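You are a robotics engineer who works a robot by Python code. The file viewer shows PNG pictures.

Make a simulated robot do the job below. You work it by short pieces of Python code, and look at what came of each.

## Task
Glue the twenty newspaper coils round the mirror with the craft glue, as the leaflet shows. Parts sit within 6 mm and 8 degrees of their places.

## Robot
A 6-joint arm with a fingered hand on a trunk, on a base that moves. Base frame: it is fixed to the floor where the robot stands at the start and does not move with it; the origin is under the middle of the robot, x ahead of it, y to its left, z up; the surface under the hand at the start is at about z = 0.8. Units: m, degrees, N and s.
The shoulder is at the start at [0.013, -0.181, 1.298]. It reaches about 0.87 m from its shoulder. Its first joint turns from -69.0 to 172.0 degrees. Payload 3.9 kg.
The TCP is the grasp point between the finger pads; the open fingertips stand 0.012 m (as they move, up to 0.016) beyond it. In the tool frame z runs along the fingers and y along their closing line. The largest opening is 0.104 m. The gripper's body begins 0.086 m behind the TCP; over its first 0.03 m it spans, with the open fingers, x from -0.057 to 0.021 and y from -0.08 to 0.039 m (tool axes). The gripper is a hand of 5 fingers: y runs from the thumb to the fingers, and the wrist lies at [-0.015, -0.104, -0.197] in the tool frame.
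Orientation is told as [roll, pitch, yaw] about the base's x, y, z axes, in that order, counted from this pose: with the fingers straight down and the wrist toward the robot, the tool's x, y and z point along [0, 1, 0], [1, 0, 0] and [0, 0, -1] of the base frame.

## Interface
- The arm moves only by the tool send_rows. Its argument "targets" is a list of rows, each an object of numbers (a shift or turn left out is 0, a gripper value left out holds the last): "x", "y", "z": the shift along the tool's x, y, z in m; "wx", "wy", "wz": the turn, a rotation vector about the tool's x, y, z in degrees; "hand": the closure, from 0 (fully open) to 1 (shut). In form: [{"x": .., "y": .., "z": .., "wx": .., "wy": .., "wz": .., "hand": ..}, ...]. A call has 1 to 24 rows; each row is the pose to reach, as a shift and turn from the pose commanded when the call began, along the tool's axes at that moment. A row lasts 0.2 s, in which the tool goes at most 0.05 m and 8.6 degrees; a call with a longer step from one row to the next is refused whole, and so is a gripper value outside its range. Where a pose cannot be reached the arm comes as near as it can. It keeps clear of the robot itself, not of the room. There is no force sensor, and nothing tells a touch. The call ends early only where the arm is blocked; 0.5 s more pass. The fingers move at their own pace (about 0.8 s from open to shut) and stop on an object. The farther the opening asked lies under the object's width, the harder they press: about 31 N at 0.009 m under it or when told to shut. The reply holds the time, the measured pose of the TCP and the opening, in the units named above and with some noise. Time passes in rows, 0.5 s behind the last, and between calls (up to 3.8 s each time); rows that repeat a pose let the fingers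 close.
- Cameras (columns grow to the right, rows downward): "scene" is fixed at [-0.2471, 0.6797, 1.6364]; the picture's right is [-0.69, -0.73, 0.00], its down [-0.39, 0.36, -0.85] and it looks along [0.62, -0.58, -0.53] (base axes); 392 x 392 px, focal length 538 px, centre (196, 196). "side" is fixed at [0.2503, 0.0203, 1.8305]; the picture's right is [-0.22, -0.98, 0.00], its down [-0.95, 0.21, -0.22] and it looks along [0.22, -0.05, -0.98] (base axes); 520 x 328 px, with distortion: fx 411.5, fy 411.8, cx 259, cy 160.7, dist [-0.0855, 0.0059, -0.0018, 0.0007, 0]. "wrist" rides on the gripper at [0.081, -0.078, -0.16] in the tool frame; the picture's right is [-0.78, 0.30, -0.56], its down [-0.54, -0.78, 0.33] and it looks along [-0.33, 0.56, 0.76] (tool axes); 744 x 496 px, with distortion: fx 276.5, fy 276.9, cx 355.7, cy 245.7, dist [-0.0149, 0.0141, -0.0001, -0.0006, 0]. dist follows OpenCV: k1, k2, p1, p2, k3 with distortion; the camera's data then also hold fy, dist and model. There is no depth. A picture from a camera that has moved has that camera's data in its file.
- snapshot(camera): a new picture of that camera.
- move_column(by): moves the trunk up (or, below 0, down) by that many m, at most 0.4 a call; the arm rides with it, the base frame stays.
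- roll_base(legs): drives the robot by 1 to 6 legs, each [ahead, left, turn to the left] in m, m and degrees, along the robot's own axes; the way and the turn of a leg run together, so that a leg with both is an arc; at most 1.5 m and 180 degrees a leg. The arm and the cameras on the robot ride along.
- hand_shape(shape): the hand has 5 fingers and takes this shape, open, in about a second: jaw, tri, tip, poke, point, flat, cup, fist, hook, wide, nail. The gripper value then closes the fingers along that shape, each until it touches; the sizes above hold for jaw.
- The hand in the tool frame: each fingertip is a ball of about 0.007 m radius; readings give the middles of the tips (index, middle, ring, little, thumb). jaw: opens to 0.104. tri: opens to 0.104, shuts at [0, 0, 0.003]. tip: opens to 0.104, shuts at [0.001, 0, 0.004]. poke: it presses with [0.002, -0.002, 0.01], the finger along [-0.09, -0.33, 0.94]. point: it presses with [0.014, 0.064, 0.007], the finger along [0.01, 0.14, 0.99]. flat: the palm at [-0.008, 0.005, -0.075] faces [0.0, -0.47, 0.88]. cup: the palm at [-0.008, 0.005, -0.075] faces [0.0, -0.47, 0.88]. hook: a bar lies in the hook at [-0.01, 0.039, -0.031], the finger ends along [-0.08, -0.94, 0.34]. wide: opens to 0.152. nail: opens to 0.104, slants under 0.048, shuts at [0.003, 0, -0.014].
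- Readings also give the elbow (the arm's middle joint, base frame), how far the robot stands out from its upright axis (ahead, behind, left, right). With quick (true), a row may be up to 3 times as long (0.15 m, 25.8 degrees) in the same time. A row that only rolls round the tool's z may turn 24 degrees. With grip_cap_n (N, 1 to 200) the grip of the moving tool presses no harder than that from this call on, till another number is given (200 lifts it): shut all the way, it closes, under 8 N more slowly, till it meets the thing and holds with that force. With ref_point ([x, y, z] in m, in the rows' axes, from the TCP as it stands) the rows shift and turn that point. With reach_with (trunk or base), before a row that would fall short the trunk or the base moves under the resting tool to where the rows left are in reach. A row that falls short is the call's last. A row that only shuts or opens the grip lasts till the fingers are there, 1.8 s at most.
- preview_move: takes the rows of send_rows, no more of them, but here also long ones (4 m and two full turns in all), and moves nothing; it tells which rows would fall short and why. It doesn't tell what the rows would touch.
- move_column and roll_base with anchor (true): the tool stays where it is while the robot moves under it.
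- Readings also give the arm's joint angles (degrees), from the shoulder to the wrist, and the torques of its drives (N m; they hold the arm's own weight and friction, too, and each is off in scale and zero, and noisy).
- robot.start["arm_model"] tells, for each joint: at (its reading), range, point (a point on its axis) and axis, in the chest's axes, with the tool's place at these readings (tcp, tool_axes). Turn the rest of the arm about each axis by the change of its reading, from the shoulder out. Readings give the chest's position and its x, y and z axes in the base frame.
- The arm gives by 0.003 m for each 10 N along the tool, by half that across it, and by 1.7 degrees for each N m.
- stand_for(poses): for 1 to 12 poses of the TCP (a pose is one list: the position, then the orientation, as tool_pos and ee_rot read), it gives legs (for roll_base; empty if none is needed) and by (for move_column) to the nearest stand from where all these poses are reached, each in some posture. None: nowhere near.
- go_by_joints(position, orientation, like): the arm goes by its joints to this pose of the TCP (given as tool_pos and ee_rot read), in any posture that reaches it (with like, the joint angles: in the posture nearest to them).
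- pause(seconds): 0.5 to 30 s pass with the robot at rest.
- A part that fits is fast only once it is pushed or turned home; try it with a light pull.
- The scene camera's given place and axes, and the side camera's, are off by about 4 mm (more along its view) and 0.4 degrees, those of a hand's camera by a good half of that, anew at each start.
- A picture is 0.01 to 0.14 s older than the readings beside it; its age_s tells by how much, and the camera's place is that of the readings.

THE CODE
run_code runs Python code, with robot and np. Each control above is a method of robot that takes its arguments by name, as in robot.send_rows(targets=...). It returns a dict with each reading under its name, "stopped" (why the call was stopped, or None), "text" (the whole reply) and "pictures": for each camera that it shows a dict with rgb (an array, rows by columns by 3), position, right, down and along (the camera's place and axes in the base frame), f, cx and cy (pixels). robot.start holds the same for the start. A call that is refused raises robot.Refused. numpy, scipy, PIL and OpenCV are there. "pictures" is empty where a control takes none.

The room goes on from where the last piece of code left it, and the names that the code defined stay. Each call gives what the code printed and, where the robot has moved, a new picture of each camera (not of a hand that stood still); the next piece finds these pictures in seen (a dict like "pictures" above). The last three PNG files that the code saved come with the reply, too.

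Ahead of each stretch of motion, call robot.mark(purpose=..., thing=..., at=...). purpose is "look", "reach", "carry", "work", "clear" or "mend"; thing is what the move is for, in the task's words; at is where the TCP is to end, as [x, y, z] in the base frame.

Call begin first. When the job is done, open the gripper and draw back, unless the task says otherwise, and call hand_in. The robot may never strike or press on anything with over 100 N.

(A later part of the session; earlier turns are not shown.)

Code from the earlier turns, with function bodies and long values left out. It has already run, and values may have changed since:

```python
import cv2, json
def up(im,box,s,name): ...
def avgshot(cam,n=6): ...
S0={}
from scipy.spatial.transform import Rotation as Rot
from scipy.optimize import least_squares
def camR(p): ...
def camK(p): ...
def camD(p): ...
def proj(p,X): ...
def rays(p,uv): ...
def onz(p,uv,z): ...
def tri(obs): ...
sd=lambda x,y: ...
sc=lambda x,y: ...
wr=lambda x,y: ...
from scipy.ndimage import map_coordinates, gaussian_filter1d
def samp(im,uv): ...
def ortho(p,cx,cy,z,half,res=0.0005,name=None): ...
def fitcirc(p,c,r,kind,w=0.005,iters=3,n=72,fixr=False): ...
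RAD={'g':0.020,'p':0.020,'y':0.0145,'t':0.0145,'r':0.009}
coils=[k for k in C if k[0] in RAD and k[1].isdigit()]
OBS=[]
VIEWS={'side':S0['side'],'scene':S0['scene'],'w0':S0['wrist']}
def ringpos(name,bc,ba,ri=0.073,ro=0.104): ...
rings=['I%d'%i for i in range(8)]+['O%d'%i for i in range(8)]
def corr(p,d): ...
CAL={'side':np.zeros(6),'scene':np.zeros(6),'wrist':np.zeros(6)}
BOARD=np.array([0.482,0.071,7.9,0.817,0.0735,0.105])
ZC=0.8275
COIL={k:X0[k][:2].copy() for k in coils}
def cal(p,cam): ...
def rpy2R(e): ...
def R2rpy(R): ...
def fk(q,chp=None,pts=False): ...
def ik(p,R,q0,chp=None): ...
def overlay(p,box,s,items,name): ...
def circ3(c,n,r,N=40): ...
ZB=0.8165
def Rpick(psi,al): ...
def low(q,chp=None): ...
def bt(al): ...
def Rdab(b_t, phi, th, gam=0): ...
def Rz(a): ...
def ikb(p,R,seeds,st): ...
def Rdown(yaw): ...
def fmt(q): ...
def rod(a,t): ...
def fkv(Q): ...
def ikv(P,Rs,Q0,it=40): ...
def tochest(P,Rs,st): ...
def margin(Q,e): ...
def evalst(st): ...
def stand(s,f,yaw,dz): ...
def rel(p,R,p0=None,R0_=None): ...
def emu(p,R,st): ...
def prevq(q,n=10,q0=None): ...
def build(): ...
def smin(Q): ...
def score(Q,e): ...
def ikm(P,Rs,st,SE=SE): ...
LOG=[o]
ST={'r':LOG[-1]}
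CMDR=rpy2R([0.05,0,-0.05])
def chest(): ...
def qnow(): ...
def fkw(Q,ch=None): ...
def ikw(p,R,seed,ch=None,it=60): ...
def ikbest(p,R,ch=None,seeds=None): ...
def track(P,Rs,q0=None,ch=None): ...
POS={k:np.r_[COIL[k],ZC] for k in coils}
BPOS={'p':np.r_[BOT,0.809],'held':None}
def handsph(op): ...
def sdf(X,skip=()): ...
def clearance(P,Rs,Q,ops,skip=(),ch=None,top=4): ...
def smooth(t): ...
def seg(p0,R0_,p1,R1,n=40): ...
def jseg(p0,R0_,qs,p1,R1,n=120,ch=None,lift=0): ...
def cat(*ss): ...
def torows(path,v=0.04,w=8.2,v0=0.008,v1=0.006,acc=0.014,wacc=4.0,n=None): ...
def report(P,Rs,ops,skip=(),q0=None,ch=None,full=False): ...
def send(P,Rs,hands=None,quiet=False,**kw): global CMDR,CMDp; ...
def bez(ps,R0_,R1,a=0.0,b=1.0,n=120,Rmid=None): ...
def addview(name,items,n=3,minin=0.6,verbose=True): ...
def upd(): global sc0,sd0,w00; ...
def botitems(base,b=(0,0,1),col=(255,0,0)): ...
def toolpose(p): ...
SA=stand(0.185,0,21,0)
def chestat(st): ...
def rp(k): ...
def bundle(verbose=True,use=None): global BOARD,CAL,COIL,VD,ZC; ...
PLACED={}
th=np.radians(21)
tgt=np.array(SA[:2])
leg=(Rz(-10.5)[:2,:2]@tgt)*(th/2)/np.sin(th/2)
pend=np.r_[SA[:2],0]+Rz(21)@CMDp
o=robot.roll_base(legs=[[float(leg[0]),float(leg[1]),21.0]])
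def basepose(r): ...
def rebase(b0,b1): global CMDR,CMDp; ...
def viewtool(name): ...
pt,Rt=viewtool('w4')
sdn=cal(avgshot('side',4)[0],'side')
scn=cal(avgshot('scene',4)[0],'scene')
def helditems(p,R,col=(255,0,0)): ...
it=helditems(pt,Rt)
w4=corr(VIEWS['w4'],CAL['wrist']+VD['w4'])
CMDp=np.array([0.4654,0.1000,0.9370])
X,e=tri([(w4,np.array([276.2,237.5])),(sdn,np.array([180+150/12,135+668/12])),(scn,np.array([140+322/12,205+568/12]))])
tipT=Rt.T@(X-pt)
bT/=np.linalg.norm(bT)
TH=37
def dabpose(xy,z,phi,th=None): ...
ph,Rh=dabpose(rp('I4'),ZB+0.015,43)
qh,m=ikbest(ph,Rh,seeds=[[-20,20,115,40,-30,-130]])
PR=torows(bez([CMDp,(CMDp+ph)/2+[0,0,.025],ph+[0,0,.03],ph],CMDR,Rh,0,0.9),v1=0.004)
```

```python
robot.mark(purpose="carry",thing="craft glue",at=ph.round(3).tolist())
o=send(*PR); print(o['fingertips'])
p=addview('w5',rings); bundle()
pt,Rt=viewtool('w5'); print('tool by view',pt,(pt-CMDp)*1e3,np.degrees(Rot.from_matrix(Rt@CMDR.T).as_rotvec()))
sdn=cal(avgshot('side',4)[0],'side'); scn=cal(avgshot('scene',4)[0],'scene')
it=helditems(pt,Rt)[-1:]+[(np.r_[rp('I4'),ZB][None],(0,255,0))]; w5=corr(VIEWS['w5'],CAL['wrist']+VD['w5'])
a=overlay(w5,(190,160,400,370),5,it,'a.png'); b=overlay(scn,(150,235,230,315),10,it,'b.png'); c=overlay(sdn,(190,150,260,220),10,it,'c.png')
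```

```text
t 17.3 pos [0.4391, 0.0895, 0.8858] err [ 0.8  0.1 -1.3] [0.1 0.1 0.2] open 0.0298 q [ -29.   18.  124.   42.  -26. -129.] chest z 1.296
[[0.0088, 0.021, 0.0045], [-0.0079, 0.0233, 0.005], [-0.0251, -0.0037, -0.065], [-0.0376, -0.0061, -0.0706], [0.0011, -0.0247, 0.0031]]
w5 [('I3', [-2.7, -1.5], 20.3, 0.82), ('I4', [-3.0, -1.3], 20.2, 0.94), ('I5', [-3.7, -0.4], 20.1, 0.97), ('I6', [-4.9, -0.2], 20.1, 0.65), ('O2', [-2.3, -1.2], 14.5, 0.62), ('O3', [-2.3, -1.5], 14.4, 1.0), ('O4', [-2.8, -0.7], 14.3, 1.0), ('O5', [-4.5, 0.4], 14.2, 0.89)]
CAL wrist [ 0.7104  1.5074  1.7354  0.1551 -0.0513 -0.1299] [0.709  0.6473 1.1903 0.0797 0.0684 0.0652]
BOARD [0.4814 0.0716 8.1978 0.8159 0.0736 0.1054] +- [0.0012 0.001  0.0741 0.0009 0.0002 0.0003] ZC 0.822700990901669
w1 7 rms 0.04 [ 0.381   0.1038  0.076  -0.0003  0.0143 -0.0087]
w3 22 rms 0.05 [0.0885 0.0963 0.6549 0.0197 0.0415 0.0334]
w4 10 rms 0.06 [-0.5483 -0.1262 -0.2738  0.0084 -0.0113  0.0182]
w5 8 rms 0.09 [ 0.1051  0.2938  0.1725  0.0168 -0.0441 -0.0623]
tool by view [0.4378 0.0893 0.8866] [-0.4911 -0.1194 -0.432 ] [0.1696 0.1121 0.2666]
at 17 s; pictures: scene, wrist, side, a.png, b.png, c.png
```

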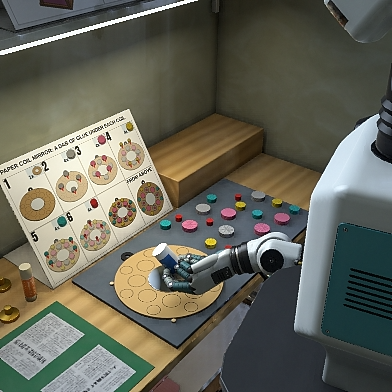

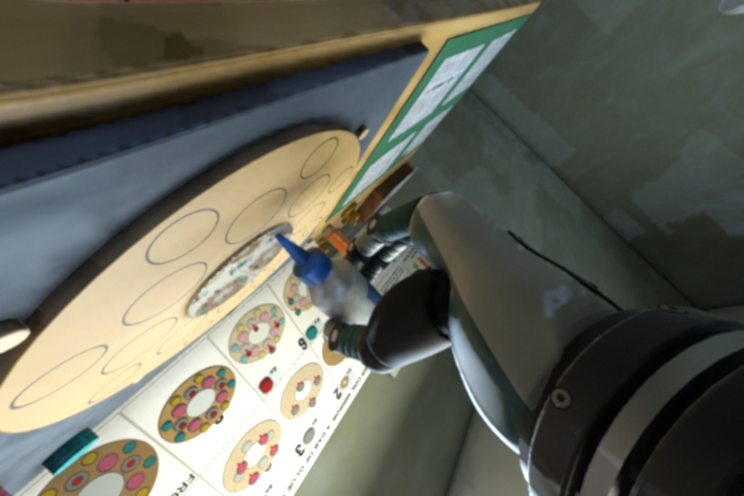

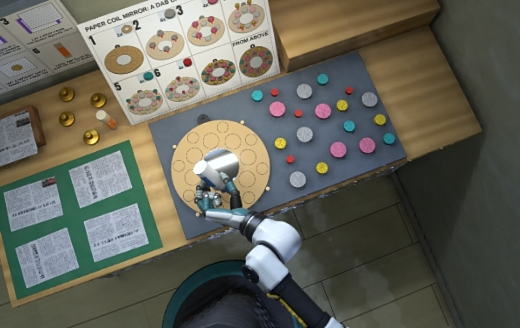

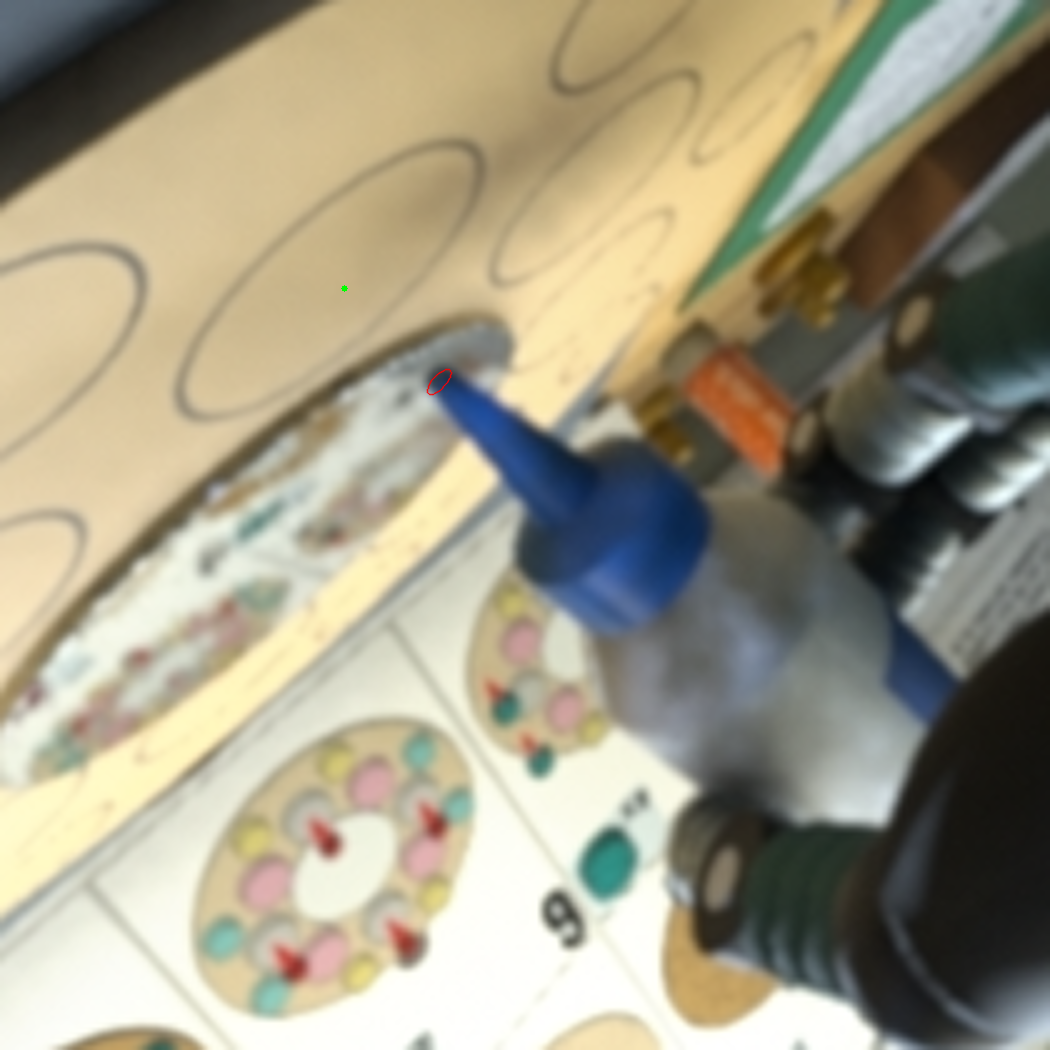

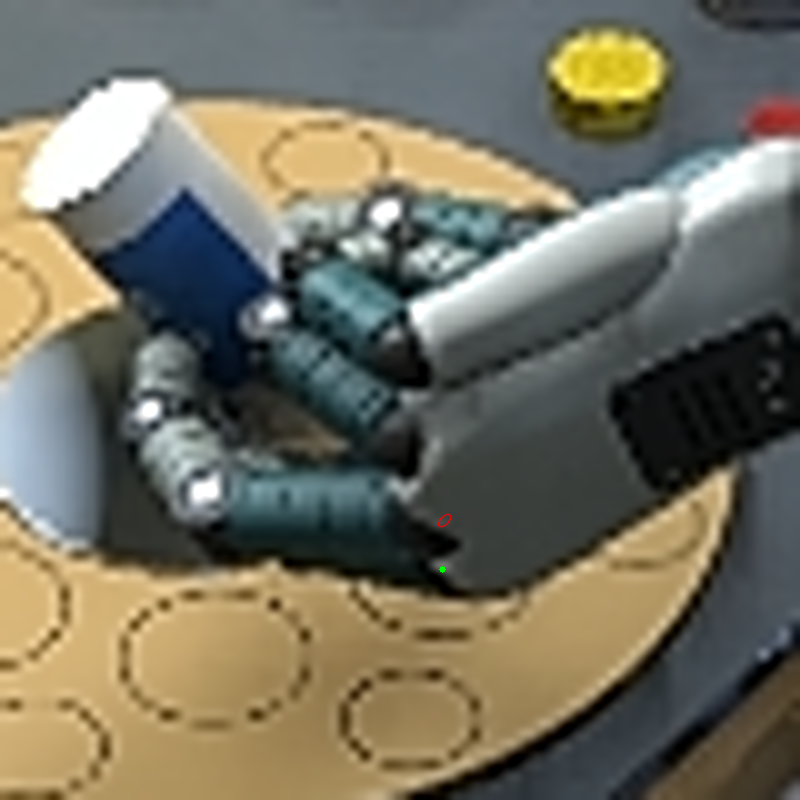

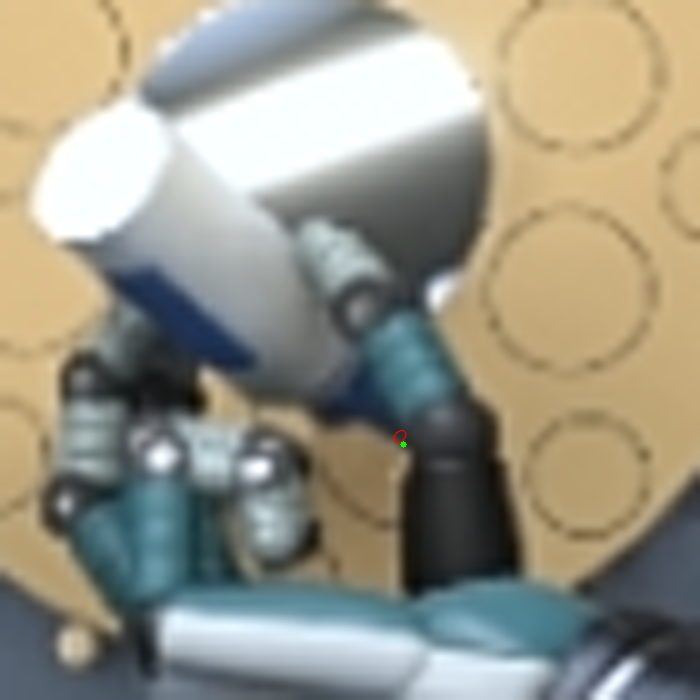

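```python
ZB=0.8158
def wpic(name='a.png',box=(200,160,350,310),s=7,n=3):
    p,_=avgshot('wrist',n); up(p['rgb'],box,s,name); return p
pd,Rd=dabpose(rp('I4'),ZB+0.002,43); pd+=[0.0005,0,0.0003]
robot.mark(purpose="work",thing="dab of craft glue",at=pd.round(3).tolist())
PR=torows(seg(CMDp,CMDR,pd,Rd),v=0.006,v0=0.004,v1=0.002,acc=0.003); print(len(PR[0]))
o=send(*PR); p=wpic()
```

```text
3
t 18.3 pos [0.4386, 0.089, 0.8729] err [-0.  -0.5 -0.8] [0.1 0.2 0.2] open 0.0298 q [ -28.   18.  122.   46.  -24. -132.] chest z 1.296
at 18 s; pictures: scene, wrist, side, a.png
```

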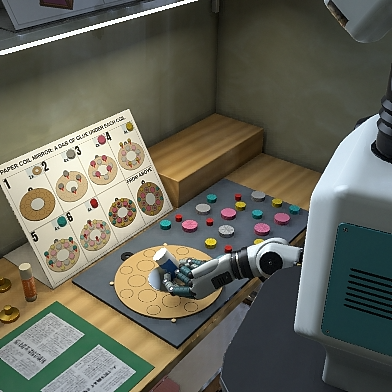

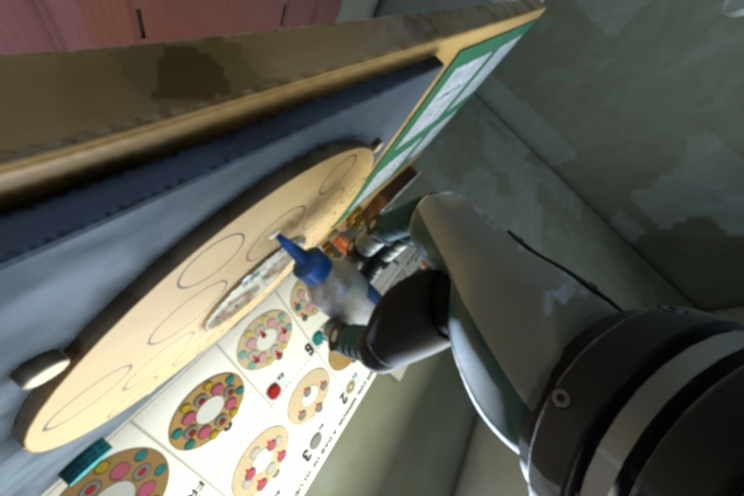

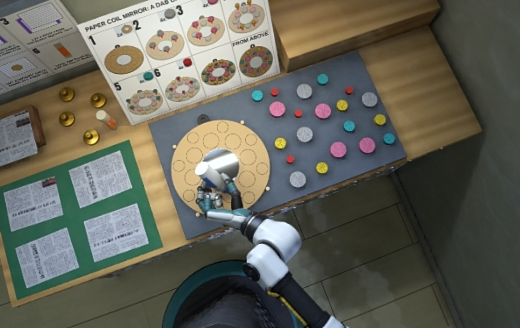

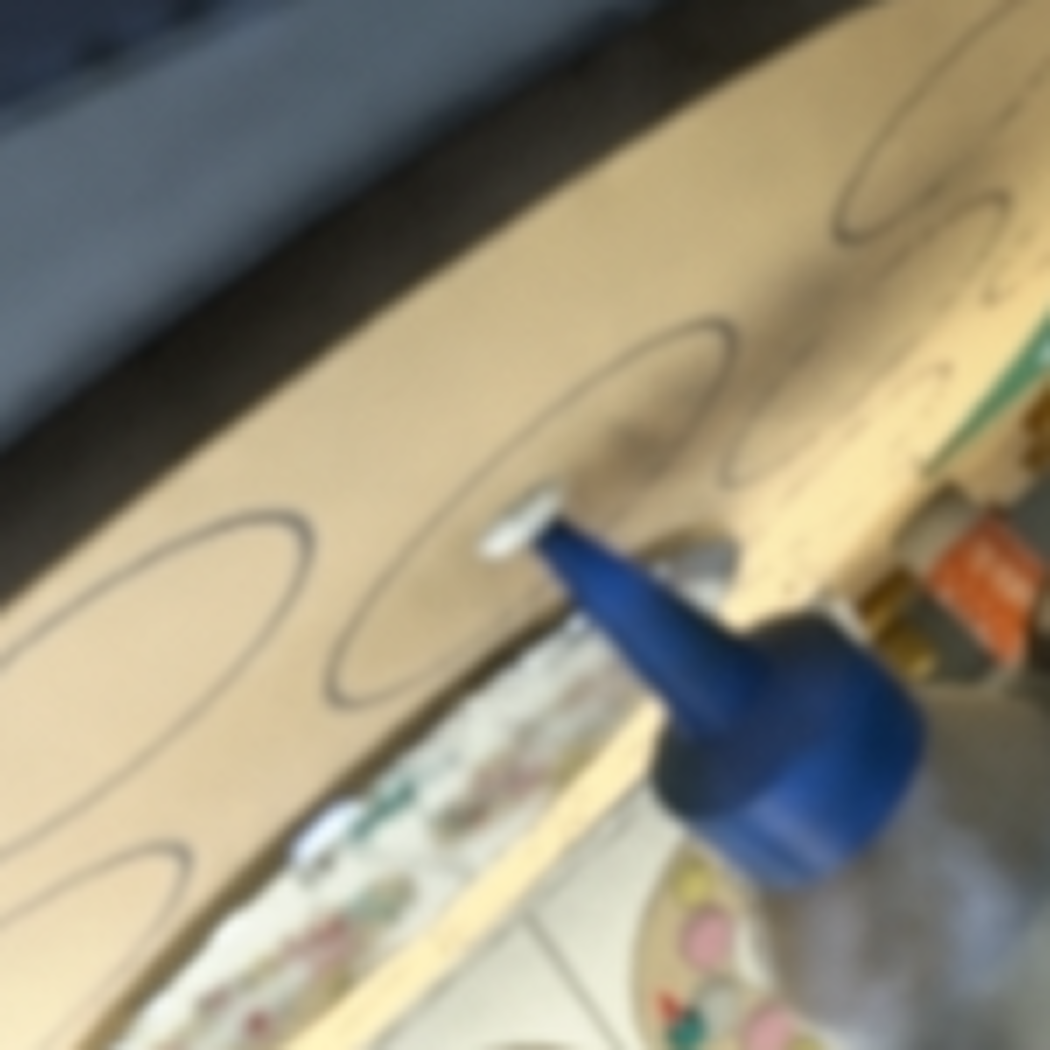

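```python
def hop(p0,R0_,p1,R1,h=0.028,n=120):
    top=max(p0[2],p1[2])+h*4/3
    return bez([p0,[p0[0],p0[1],top],[p1[0],p1[1],top],p1],R0_,R1,0.1,0.9,n)
def hop(p0,R0_,p1,R1,h=0.028,up0=0.010,up1=0.010):
    a=np.array(p0)+[0,0,up0]; b=np.array(p1)+[0,0,up1]; top=max(p0[2],p1[2])+h
    ta=a[2]+(top-a[2])*4/3; tb=b[2]+(top-b[2])*4/3
    return cat(seg(p0,R0_,a,R0_,10),bez([a,[a[0],a[1],ta],[b[0],b[1],tb],b],R0_,R1,0.03,0.95),seg(b,R1,p1,R1,10))
DOFF=np.array([0.0003,0,0.0005])
pd,Rd=dabpose(rp('I6'),ZB+0.002,32); pd+=DOFF
robot.mark(purpose="work",thing="dab of craft glue",at=pd.round(3).tolist())
PR=torows(hop(CMDp,CMDR,pd,Rd),v=0.03,v0=0.006,v1=0.003,acc=0.008); report(*PR,0.033)
o=send(*PR); p=wpic()
sdn=cal(avgshot('side',4)[0],'side'); ortho(sdn,*BOARD[:2],ZB,0.14,0.0003,'b.png');
```

```text
rows 8 ikerr 0.0000 qend [ -19.   25.  109.   33.  -18. -110.] j1min 18 margin 20 smin 46 dq [2. 2. 4. 4. 2. 6.]
  clear [(1.3, 'board', 'b0', 7), (8.1, 'table', 'b0', 7), (39.5, 'g4', 'cam', 7), (74.1, 'y3', 'b0', 7)]
t 20.3 pos [0.526, 0.0201, 0.8736] err [-0.6 -0.9 -0.3] [ 0.  -0.1  0.3] open 0.029 q [ -19.   25.  109.   33.  -18. -111.] chest z 1.2961
at 20 s; pictures: scene, wrist, side, a.png, b.png
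```

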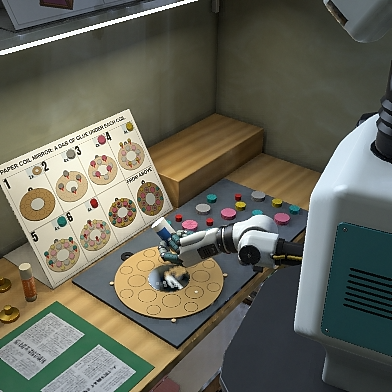

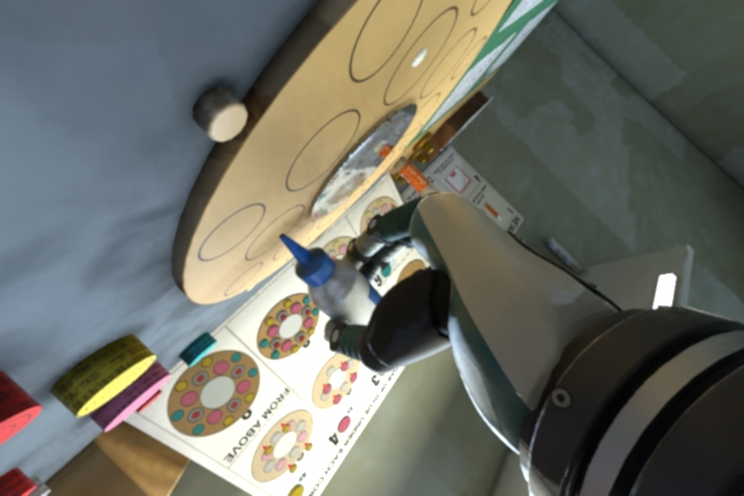

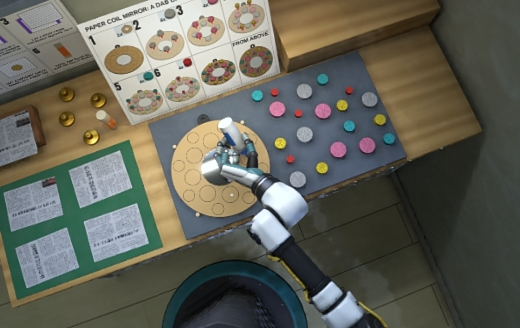

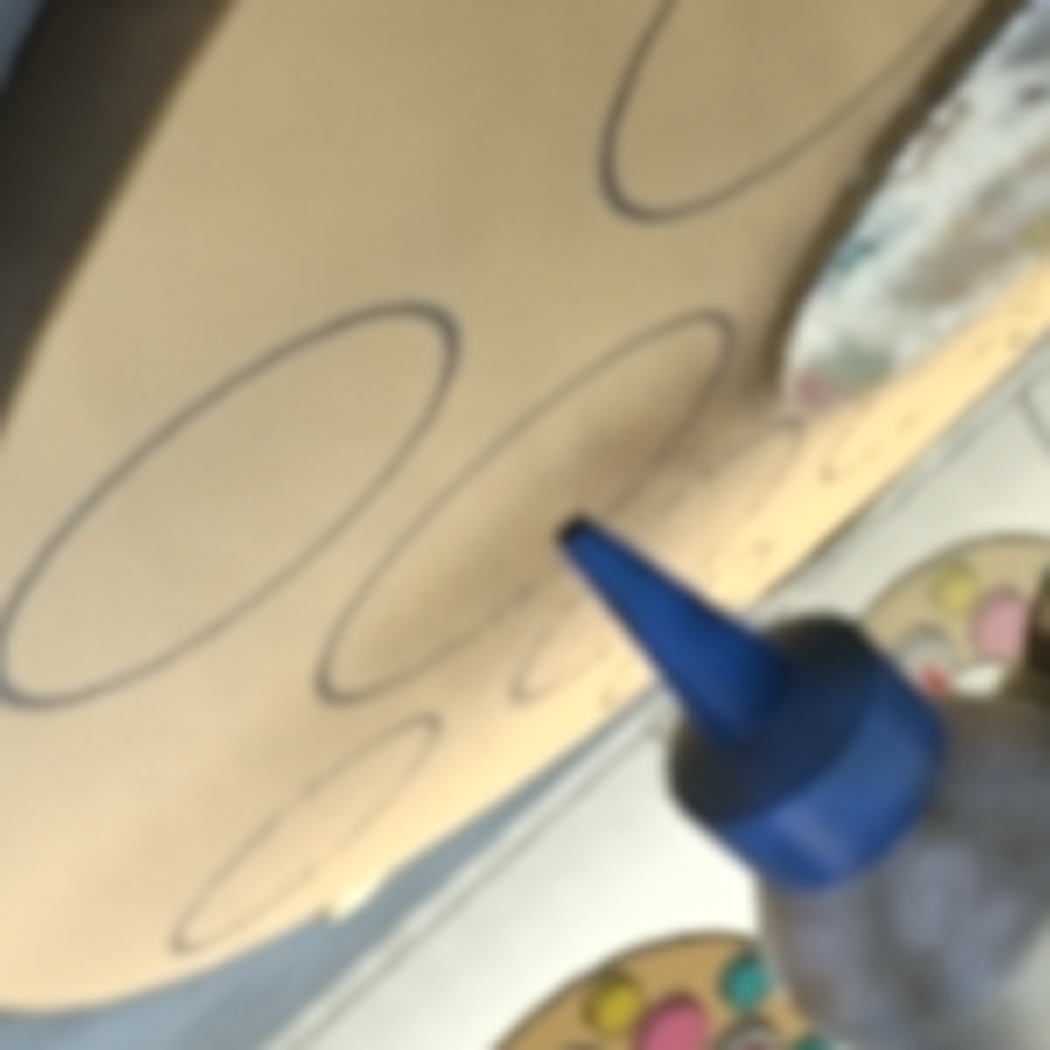

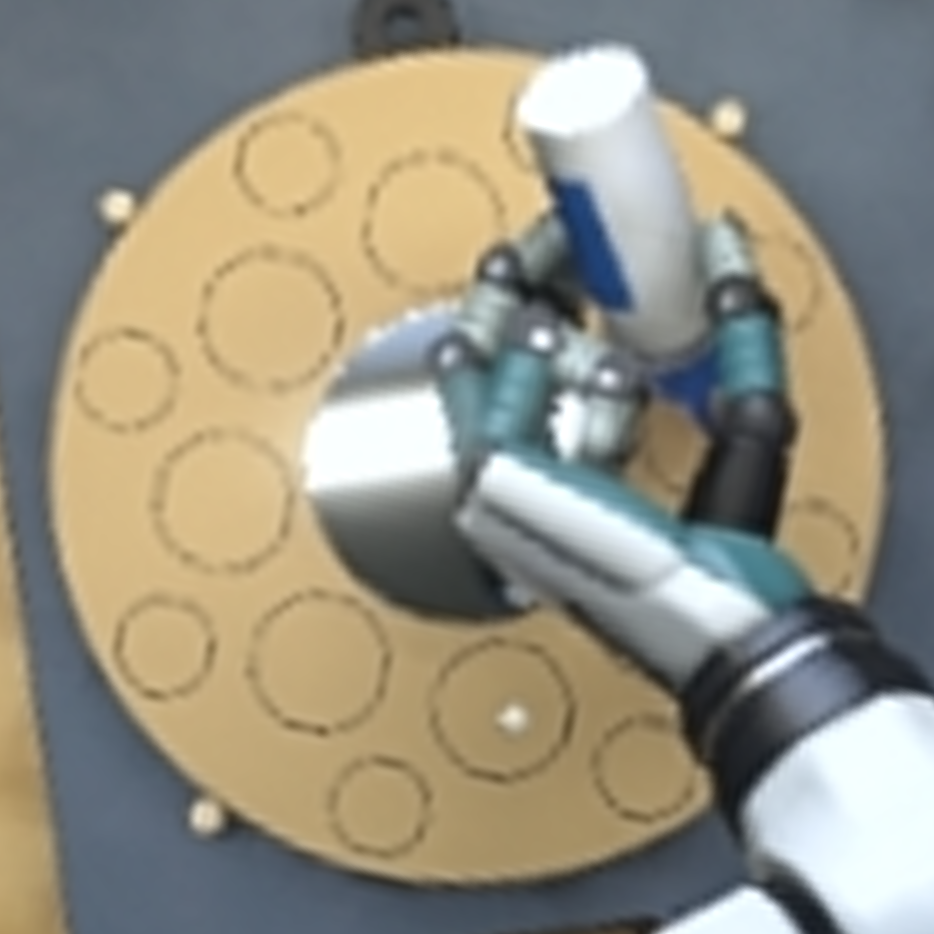

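```python
def refine_view(p,items=None,verbose=False):
    "correct one wrist picture's pose against the known rings and coils"
    pc=cal(p,'wrist'); d=np.zeros(6); items=items or (rings+coils)
    for rep in range(2):
        q=corr(pc,d); X=[];U=[]
        for k in items:
            if k in coils:
                if k not in POS: continue
                c=POS[k]; r=RAD[k[0]]; kind='top'
            else:
                if k in PLACED.values(): continue
                c=np.r_[rp(k),BOARD[3]]; r=0.0204 if k[0]=='I' else 0.0144; kind='ring'
            if (c-q['position'])@q['along']<0.05: continue
            uv=proj(q,c)[0]
            if not(5<uv[0]<739 and 5<uv[1]<491): continue
            f=fitcirc(q,c,r,kind,w=0.006 if rep==0 else 0.004)
            if f and f['inl']>=0.55 and abs(f['r']-r)<0.0012: X.append(c);U.append(f['uv'])
        if not X: return pc,0
        X=np.array(X);U=np.array(U)
        o=least_squares(lambda d:np.r_[(proj(corr(pc,d),X)-U).ravel()/0.3,d/[1,1,1,.1,.1,.1]],d,loss='soft_l1'); d=o.x
    if verbose: print('refine n',len(X),d.round(2),'res',np.abs(proj(corr(pc,d),X)-U).max().round(2))
    return corr(pc,d),len(X)
def tool_of(pc): return toolpose(corr(pc,-CAL['wrist']))
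def bluemask(im):
    f=im.astype(np.float32); return np.clip(((f[...,2]-f[...,0])/(f.sum(2)+20)-0.03)/0.14,0,1)
def sil(pc,tip,b,prof):
    return [proj(pc,np.r_[circ3(tip-b*(0.126-h0),b,r0,24),circ3(tip-b*(0.126-h1),b,r1,24)]) for (h0,r0),(h1,r1) in zip(prof[:-1],prof[1:])]
w6,n=refine_view(p,verbose=True); pt,Rt=tool_of(w6); print((pt-CMDp)*1e3)
scn=cal(avgshot('scene',4)[0],'scene'); it=helditems(pt,Rt)
a=overlay(w6,(250,215,390,355),7,it,'a.png'); b=overlay(scn,(140,210,210,280),12,it,'b.png'); c=overlay(sdn,(205,105,275,175),12,it,'c.png')
```

```text
refine n 8 [-0.81 -1.4  -0.7   0.04 -0.04  0.07] res 0.2
[ 0.0653 -0.7441 -0.548 ]
at 20 s; pictures: a.png, b.png, c.png
```

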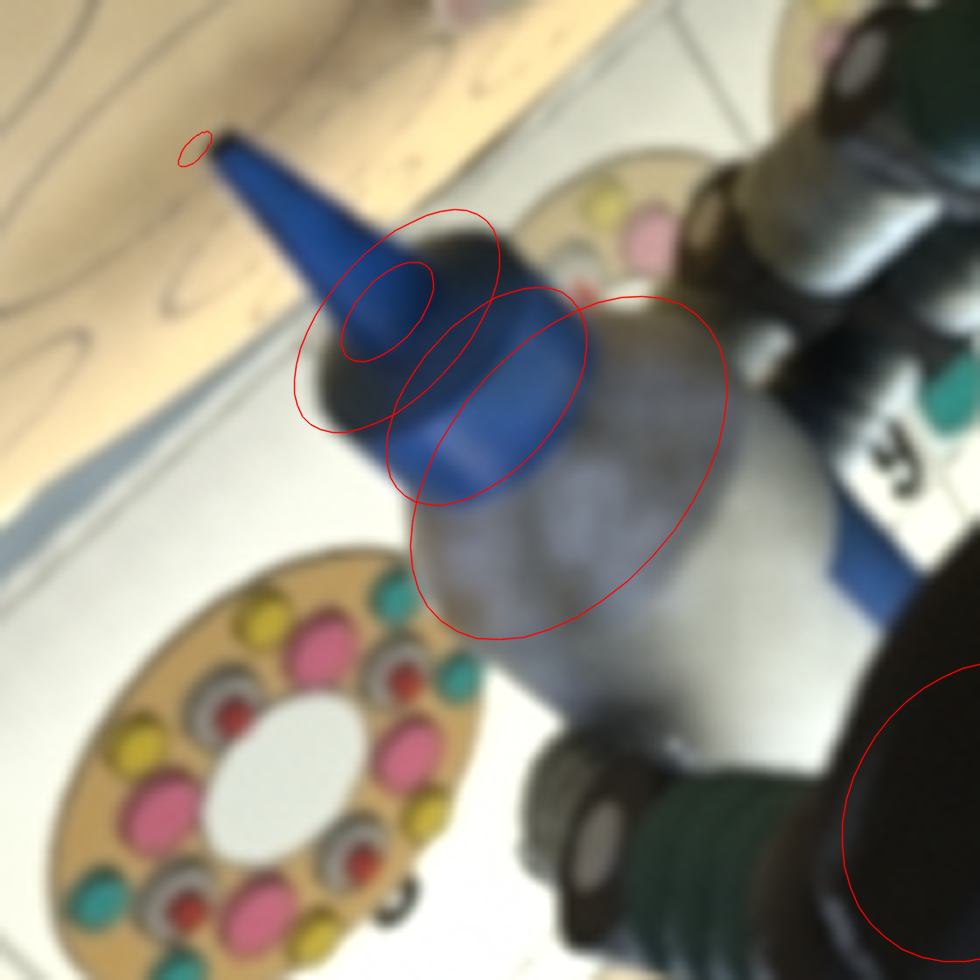

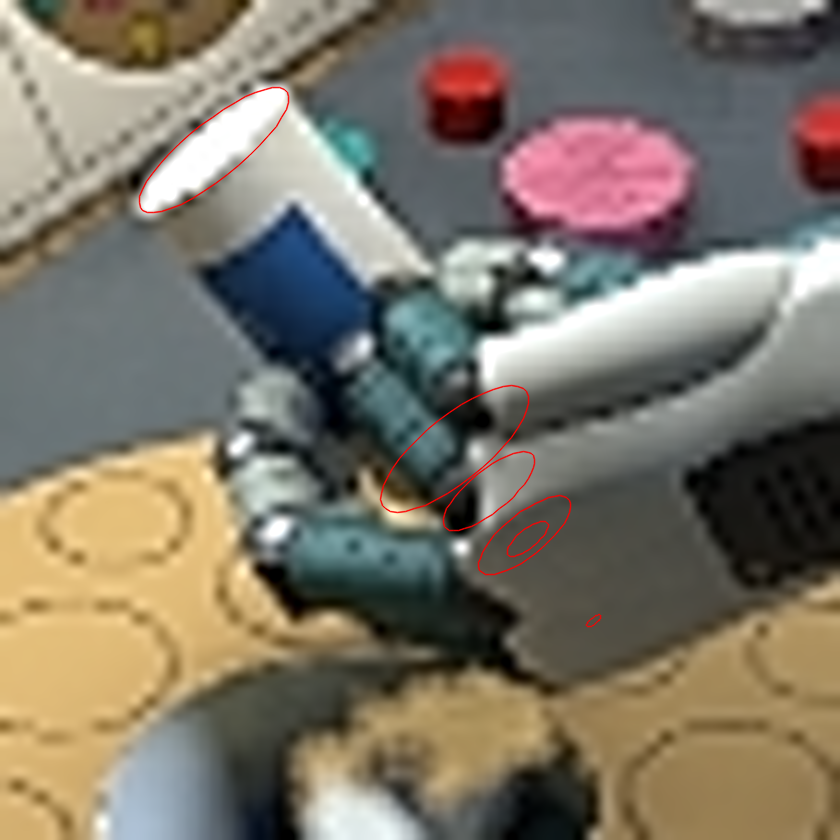

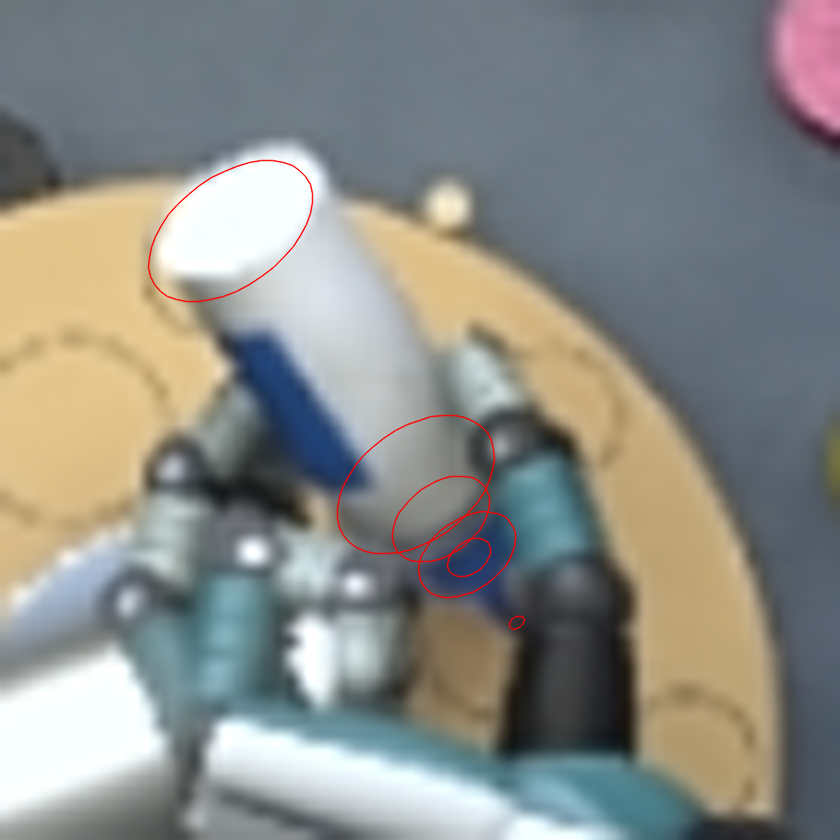

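```python
def fitbottle(obs,tip0,b0):
    def f(x):
        b=x[3:]/np.linalg.norm(x[3:]); tip=x[:3]
        return np.r_[np.concatenate([(proj(pc,tip-b*s)[0]-uv)*w for pc,s,uv,w in obs]),np.linalg.norm(x[3:])-1]
    o=least_squares(f,np.r_[tip0,b0]); print('res',o.fun.round(2)); return o.x[:3],o.x[3:]/np.linalg.norm(o.x[3:])
tipw,bw=fitbottle([(w6,0,np.array([250+222/7,215+143/7]),1),(sdn,.126,np.array([205+240/12,105+213/12]),1),(scn,.126,np.array([140+215/12,210+148/12]),1)],pt+Rt@tipT,Rt@bT)
print('tip rel ring',(tipw-np.r_[rp('I6'),ZB])*1e3,'tilt',np.degrees(np.arccos(-bw[2])))
tipT=Rt.T@(tipw-pt); bT=Rt.T@bw; print(tipT,bT); BPOS['held']=(tipT,bT)
pd=CMDp+(np.r_[rp('I6'),ZB+0.001]-tipw); print((pd-CMDp)*1e3)
robot.mark(purpose="work",thing="dab of craft glue",at=pd.round(3).tolist())
PR=torows(seg(CMDp,CMDR,pd,CMDR),n=2)
o=send(*PR,hands=1.0,grip_cap_n=14); print(o['fingertips']); p=wpic()
```

```text
res [ 0.    0.    0.12  0.1  -0.15 -0.04  0.  ]
tip rel ring [-4.2909 -1.0898  3.967 ] tilt 40.39147301433957
[ 0.0641 -0.0043 -0.0279] [ 0.9081 -0.0414 -0.4167]
[ 4.2909  1.0898 -2.967 ]
t 21.1 pos [0.5309, 0.0222, 0.8705] err [-0.   0.1 -0.4] [ 0.  -0.1  0.3] open 0.0293 q [ -18.   24.  108.   34.  -18. -112.] chest z 1.2968
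[[0.0079, 0.021, 0.0039], [-0.008, 0.0234, 0.004], [-0.0251, -0.0037, -0.065], [-0.0376, -0.0061, -0.0706], [0.0007, -0.0237, 0.003]]
at 21 s; pictures: scene, wrist, side, a.png
```

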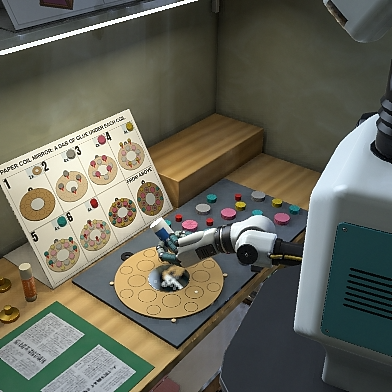

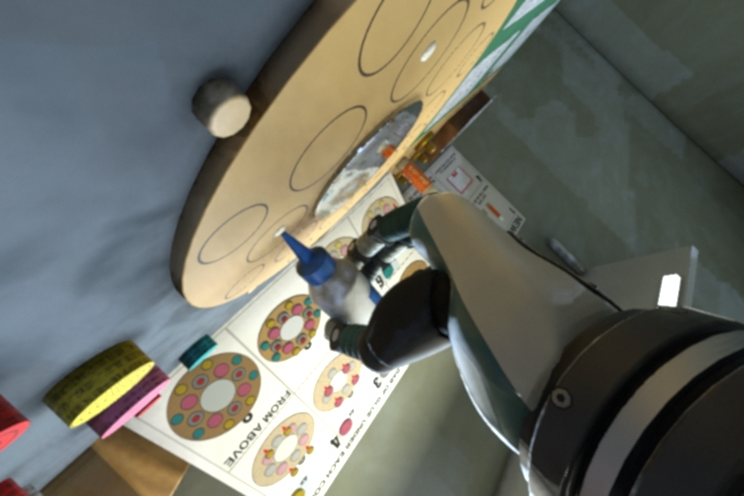

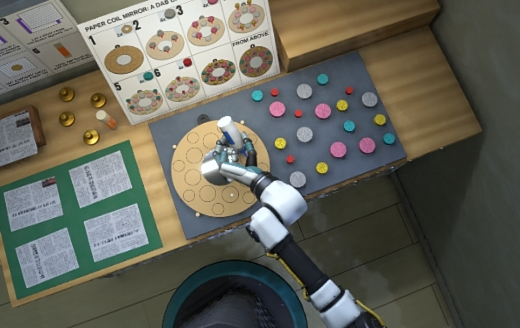

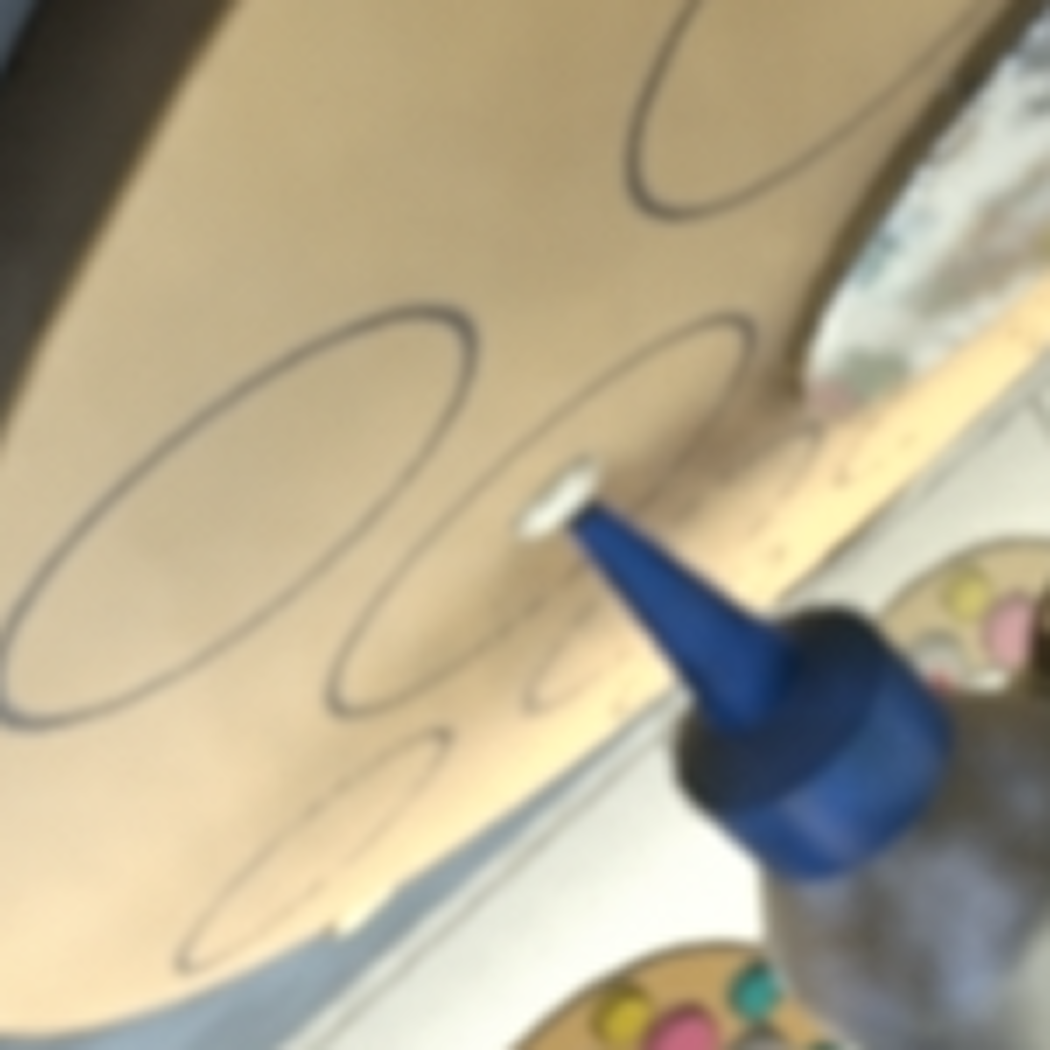

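```python
def tippx(p):
    m=bluemask(p['rgb']); x0,y0,x1,y1=255,205,345,295; mm=m[y0:y1,x0:x1]>0.5
    n,lab,stt,cen=cv2.connectedComponentsWithStats(mm.astype(np.uint8)); 
    seed=lab[250-y0:280-y0,300-x0:325-x0]; k=np.bincount(seed[seed>0]).argmax()
    ys,xs=np.nonzero(lab==k); Pp=np.c_[xs+x0+.5,ys+y0+.5]; d=np.array([-.76,-.65])
    for it in range(3):
        s=Pp@d; nz=Pp[s>s.max()-20]; u,sv,vt=np.linalg.svd(nz-nz.mean(0)); d=vt[0]*np.sign(vt[0]@d)
    c=nz.mean(0); t=np.linspace(0,22,111); v=samp(p['rgb'],c+t[:,None]*d); L=gaussian_filter1d(v[:,0]+v[:,1],2,order=1)
    s=(Pp-c)@d; w=np.abs(t-s.max()-1)<3.5; te=t[w][np.abs(L[w]).argmax()]
    return c+d*(te-1.2),d
uv,d=tippx(p); print(uv,d)
w7,n=refine_view(p,verbose=True); pt,Rt=tool_of(w7)
dab=onz(w7,(200+560/7,160+503/7),ZB+0.0005)[0]; print('dab rel ring',(dab[:2]-rp('I6'))*1e3)
def tipfrom(pc,uv,cT,L):
    pt,Rt=tool_of(pc); o=Rt.T@(pc['position']-pt); d=Rt.T@rays(pc,uv)[0]
    t0=(cT-o)@d; h2=L*L-np.sum((o+d*t0-cT)**2); t=t0-np.sqrt(max(h2,0)); tip=o+d*t; return tip,(tip-cT)/np.linalg.norm(tip-cT)
LT=tipT@bT; cT=tipT-LT*bT; print(cT,LT)
t2_,b2_=tipfrom(w7,uv,cT,LT); print(t2_,b2_,((pt+Rt@t2_)-np.r_[rp('I6'),ZB])*1e3)
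```

```text
[283.5126 233.6864] [-0.7059 -0.7083]
refine n 8 [-0.27 -0.45 -0.02  0.   -0.04  0.12] res 0.54
dab rel ring [-3.7023 -0.6313]
[ 0.0005 -0.0014  0.0013] 0.06998257372389831
[ 0.0638 -0.0032 -0.0285] [ 0.9044 -0.0258 -0.426 ] [-0.6291  1.5384  1.6123]
at 21 s; pictures: none, as the robot has not moved
```

```python
tipT,bT=t2_,b2_; BPOS['held']=(tipT,bT); TH=41
def rowsdab(stops,last_dwell=1):
    P=[];Rs=[]; p0,R_=CMDp,CMDR
    for i,(xy,z,phi) in enumerate(stops):
        pd,Rd=dabpose(xy,z+0.0025,phi); pd=pd+DOFF
        a,b=torows(hop(p0,R_,pd,Rd),v=0.03,v0=0.006,v1=0.003,acc=0.008)
        k=2 if i<len(stops)-1 else last_dwell
        P+=list(a)+[pd]*k; Rs+=list(b)+[Rd]*k; p0,R_=pd,Rd
    return np.array(P),np.array(Rs)
DOFF=np.array([0,0.0003,0.0004])
PR=rowsdab([(rp('I0'),ZB,42),(rp('I2'),ZB,56)]); Q=report(*PR,0.033)
assert len(PR[0])<=24
robot.mark(purpose="work",thing="dabs of craft glue",at=PR[0][-1].round(3).tolist())
o=send(*PR); p=wpic(); print(tippx(p))
sdn=cal(avgshot('side',4)[0],'side'); ortho(sdn,*BOARD[:2],ZB,0.14,0.0003,'b.png');
```

```text
rows 19 ikerr 0.0000 qend [ -10.   11.  110.   56.  -43. -153.] j1min 11 margin 19 smin 47 dq [4. 2. 4. 4. 4. 7.]
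  clear [(1.7, 'board', 'b0', 18), (8.5, 'table', 'b0', 18), (39.9, 'g4', 'cam', 0), (69.6, 'r4', 'cam', 7)]
t 25.0 pos [0.4953, 0.1834, 0.8716] err [ 0.4 -0.4 -0. ] [0.1 0.  0.3] open 0.0292 q [ -10.   11.  111.   56.  -43. -153.] chest z 1.2978
(array([282.8228, 233.627 ]), array([-0.7081, -0.7061]))
at 25 s; pictures: scene, wrist, side, a.png, b.png
```

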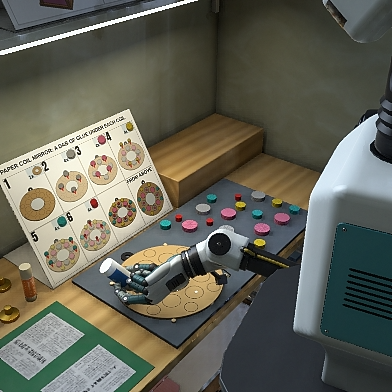

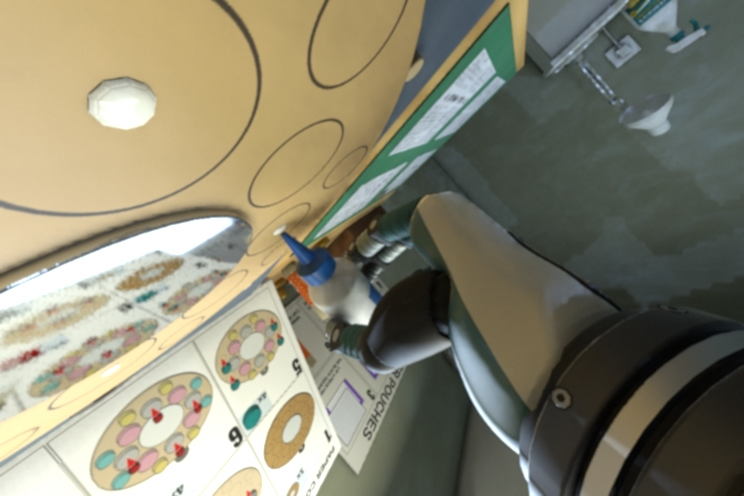

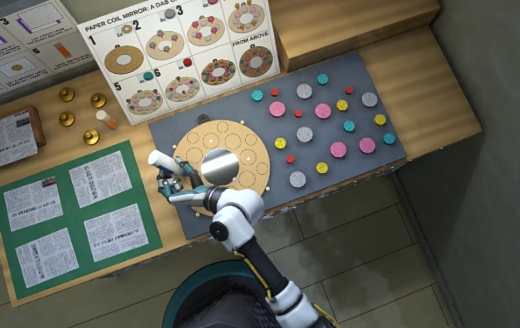

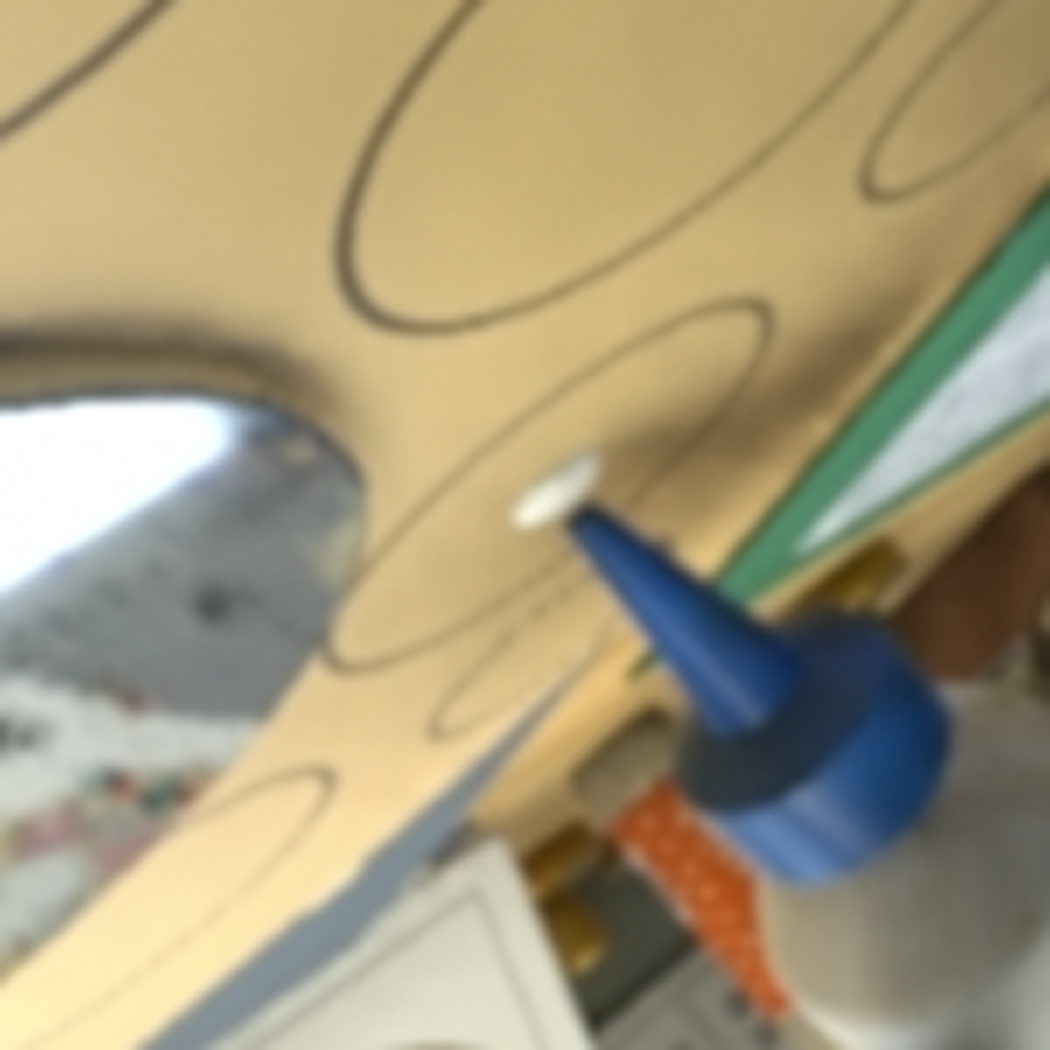

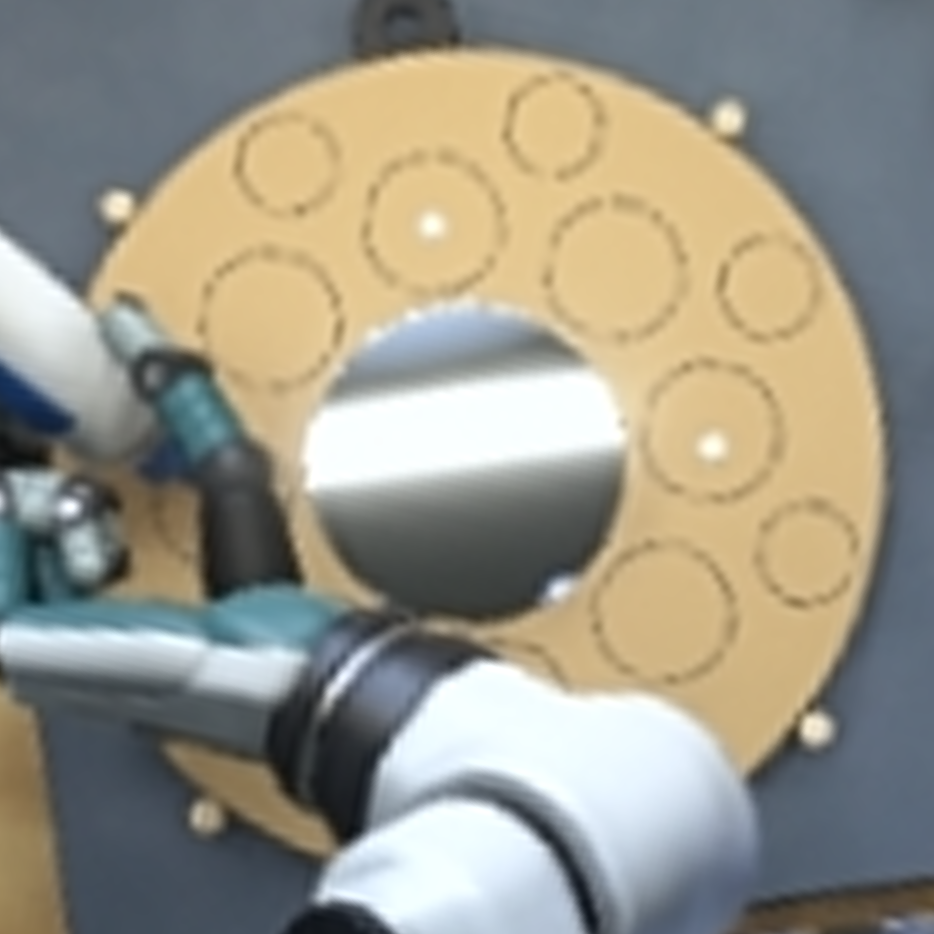

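```python
w4=corr(VIEWS['w4'],CAL['wrist']+VD['w4']); w5=corr(VIEWS['w5'],CAL['wrist']+VD['w5']); w3=corr(VIEWS['w3'],CAL['wrist']+VD['w3'])
up(VIEWS['w4']['rgb'],(200,200,350,350),7,'a.png'); up(S0['scene']['rgb'],(20,250,120,330),11,'b.png'); up(VIEWS['w5']['rgb'],(330,0,560,150),5,'c.png');
```

```text
at 25 s; pictures: a.png, b.png, c.png
```

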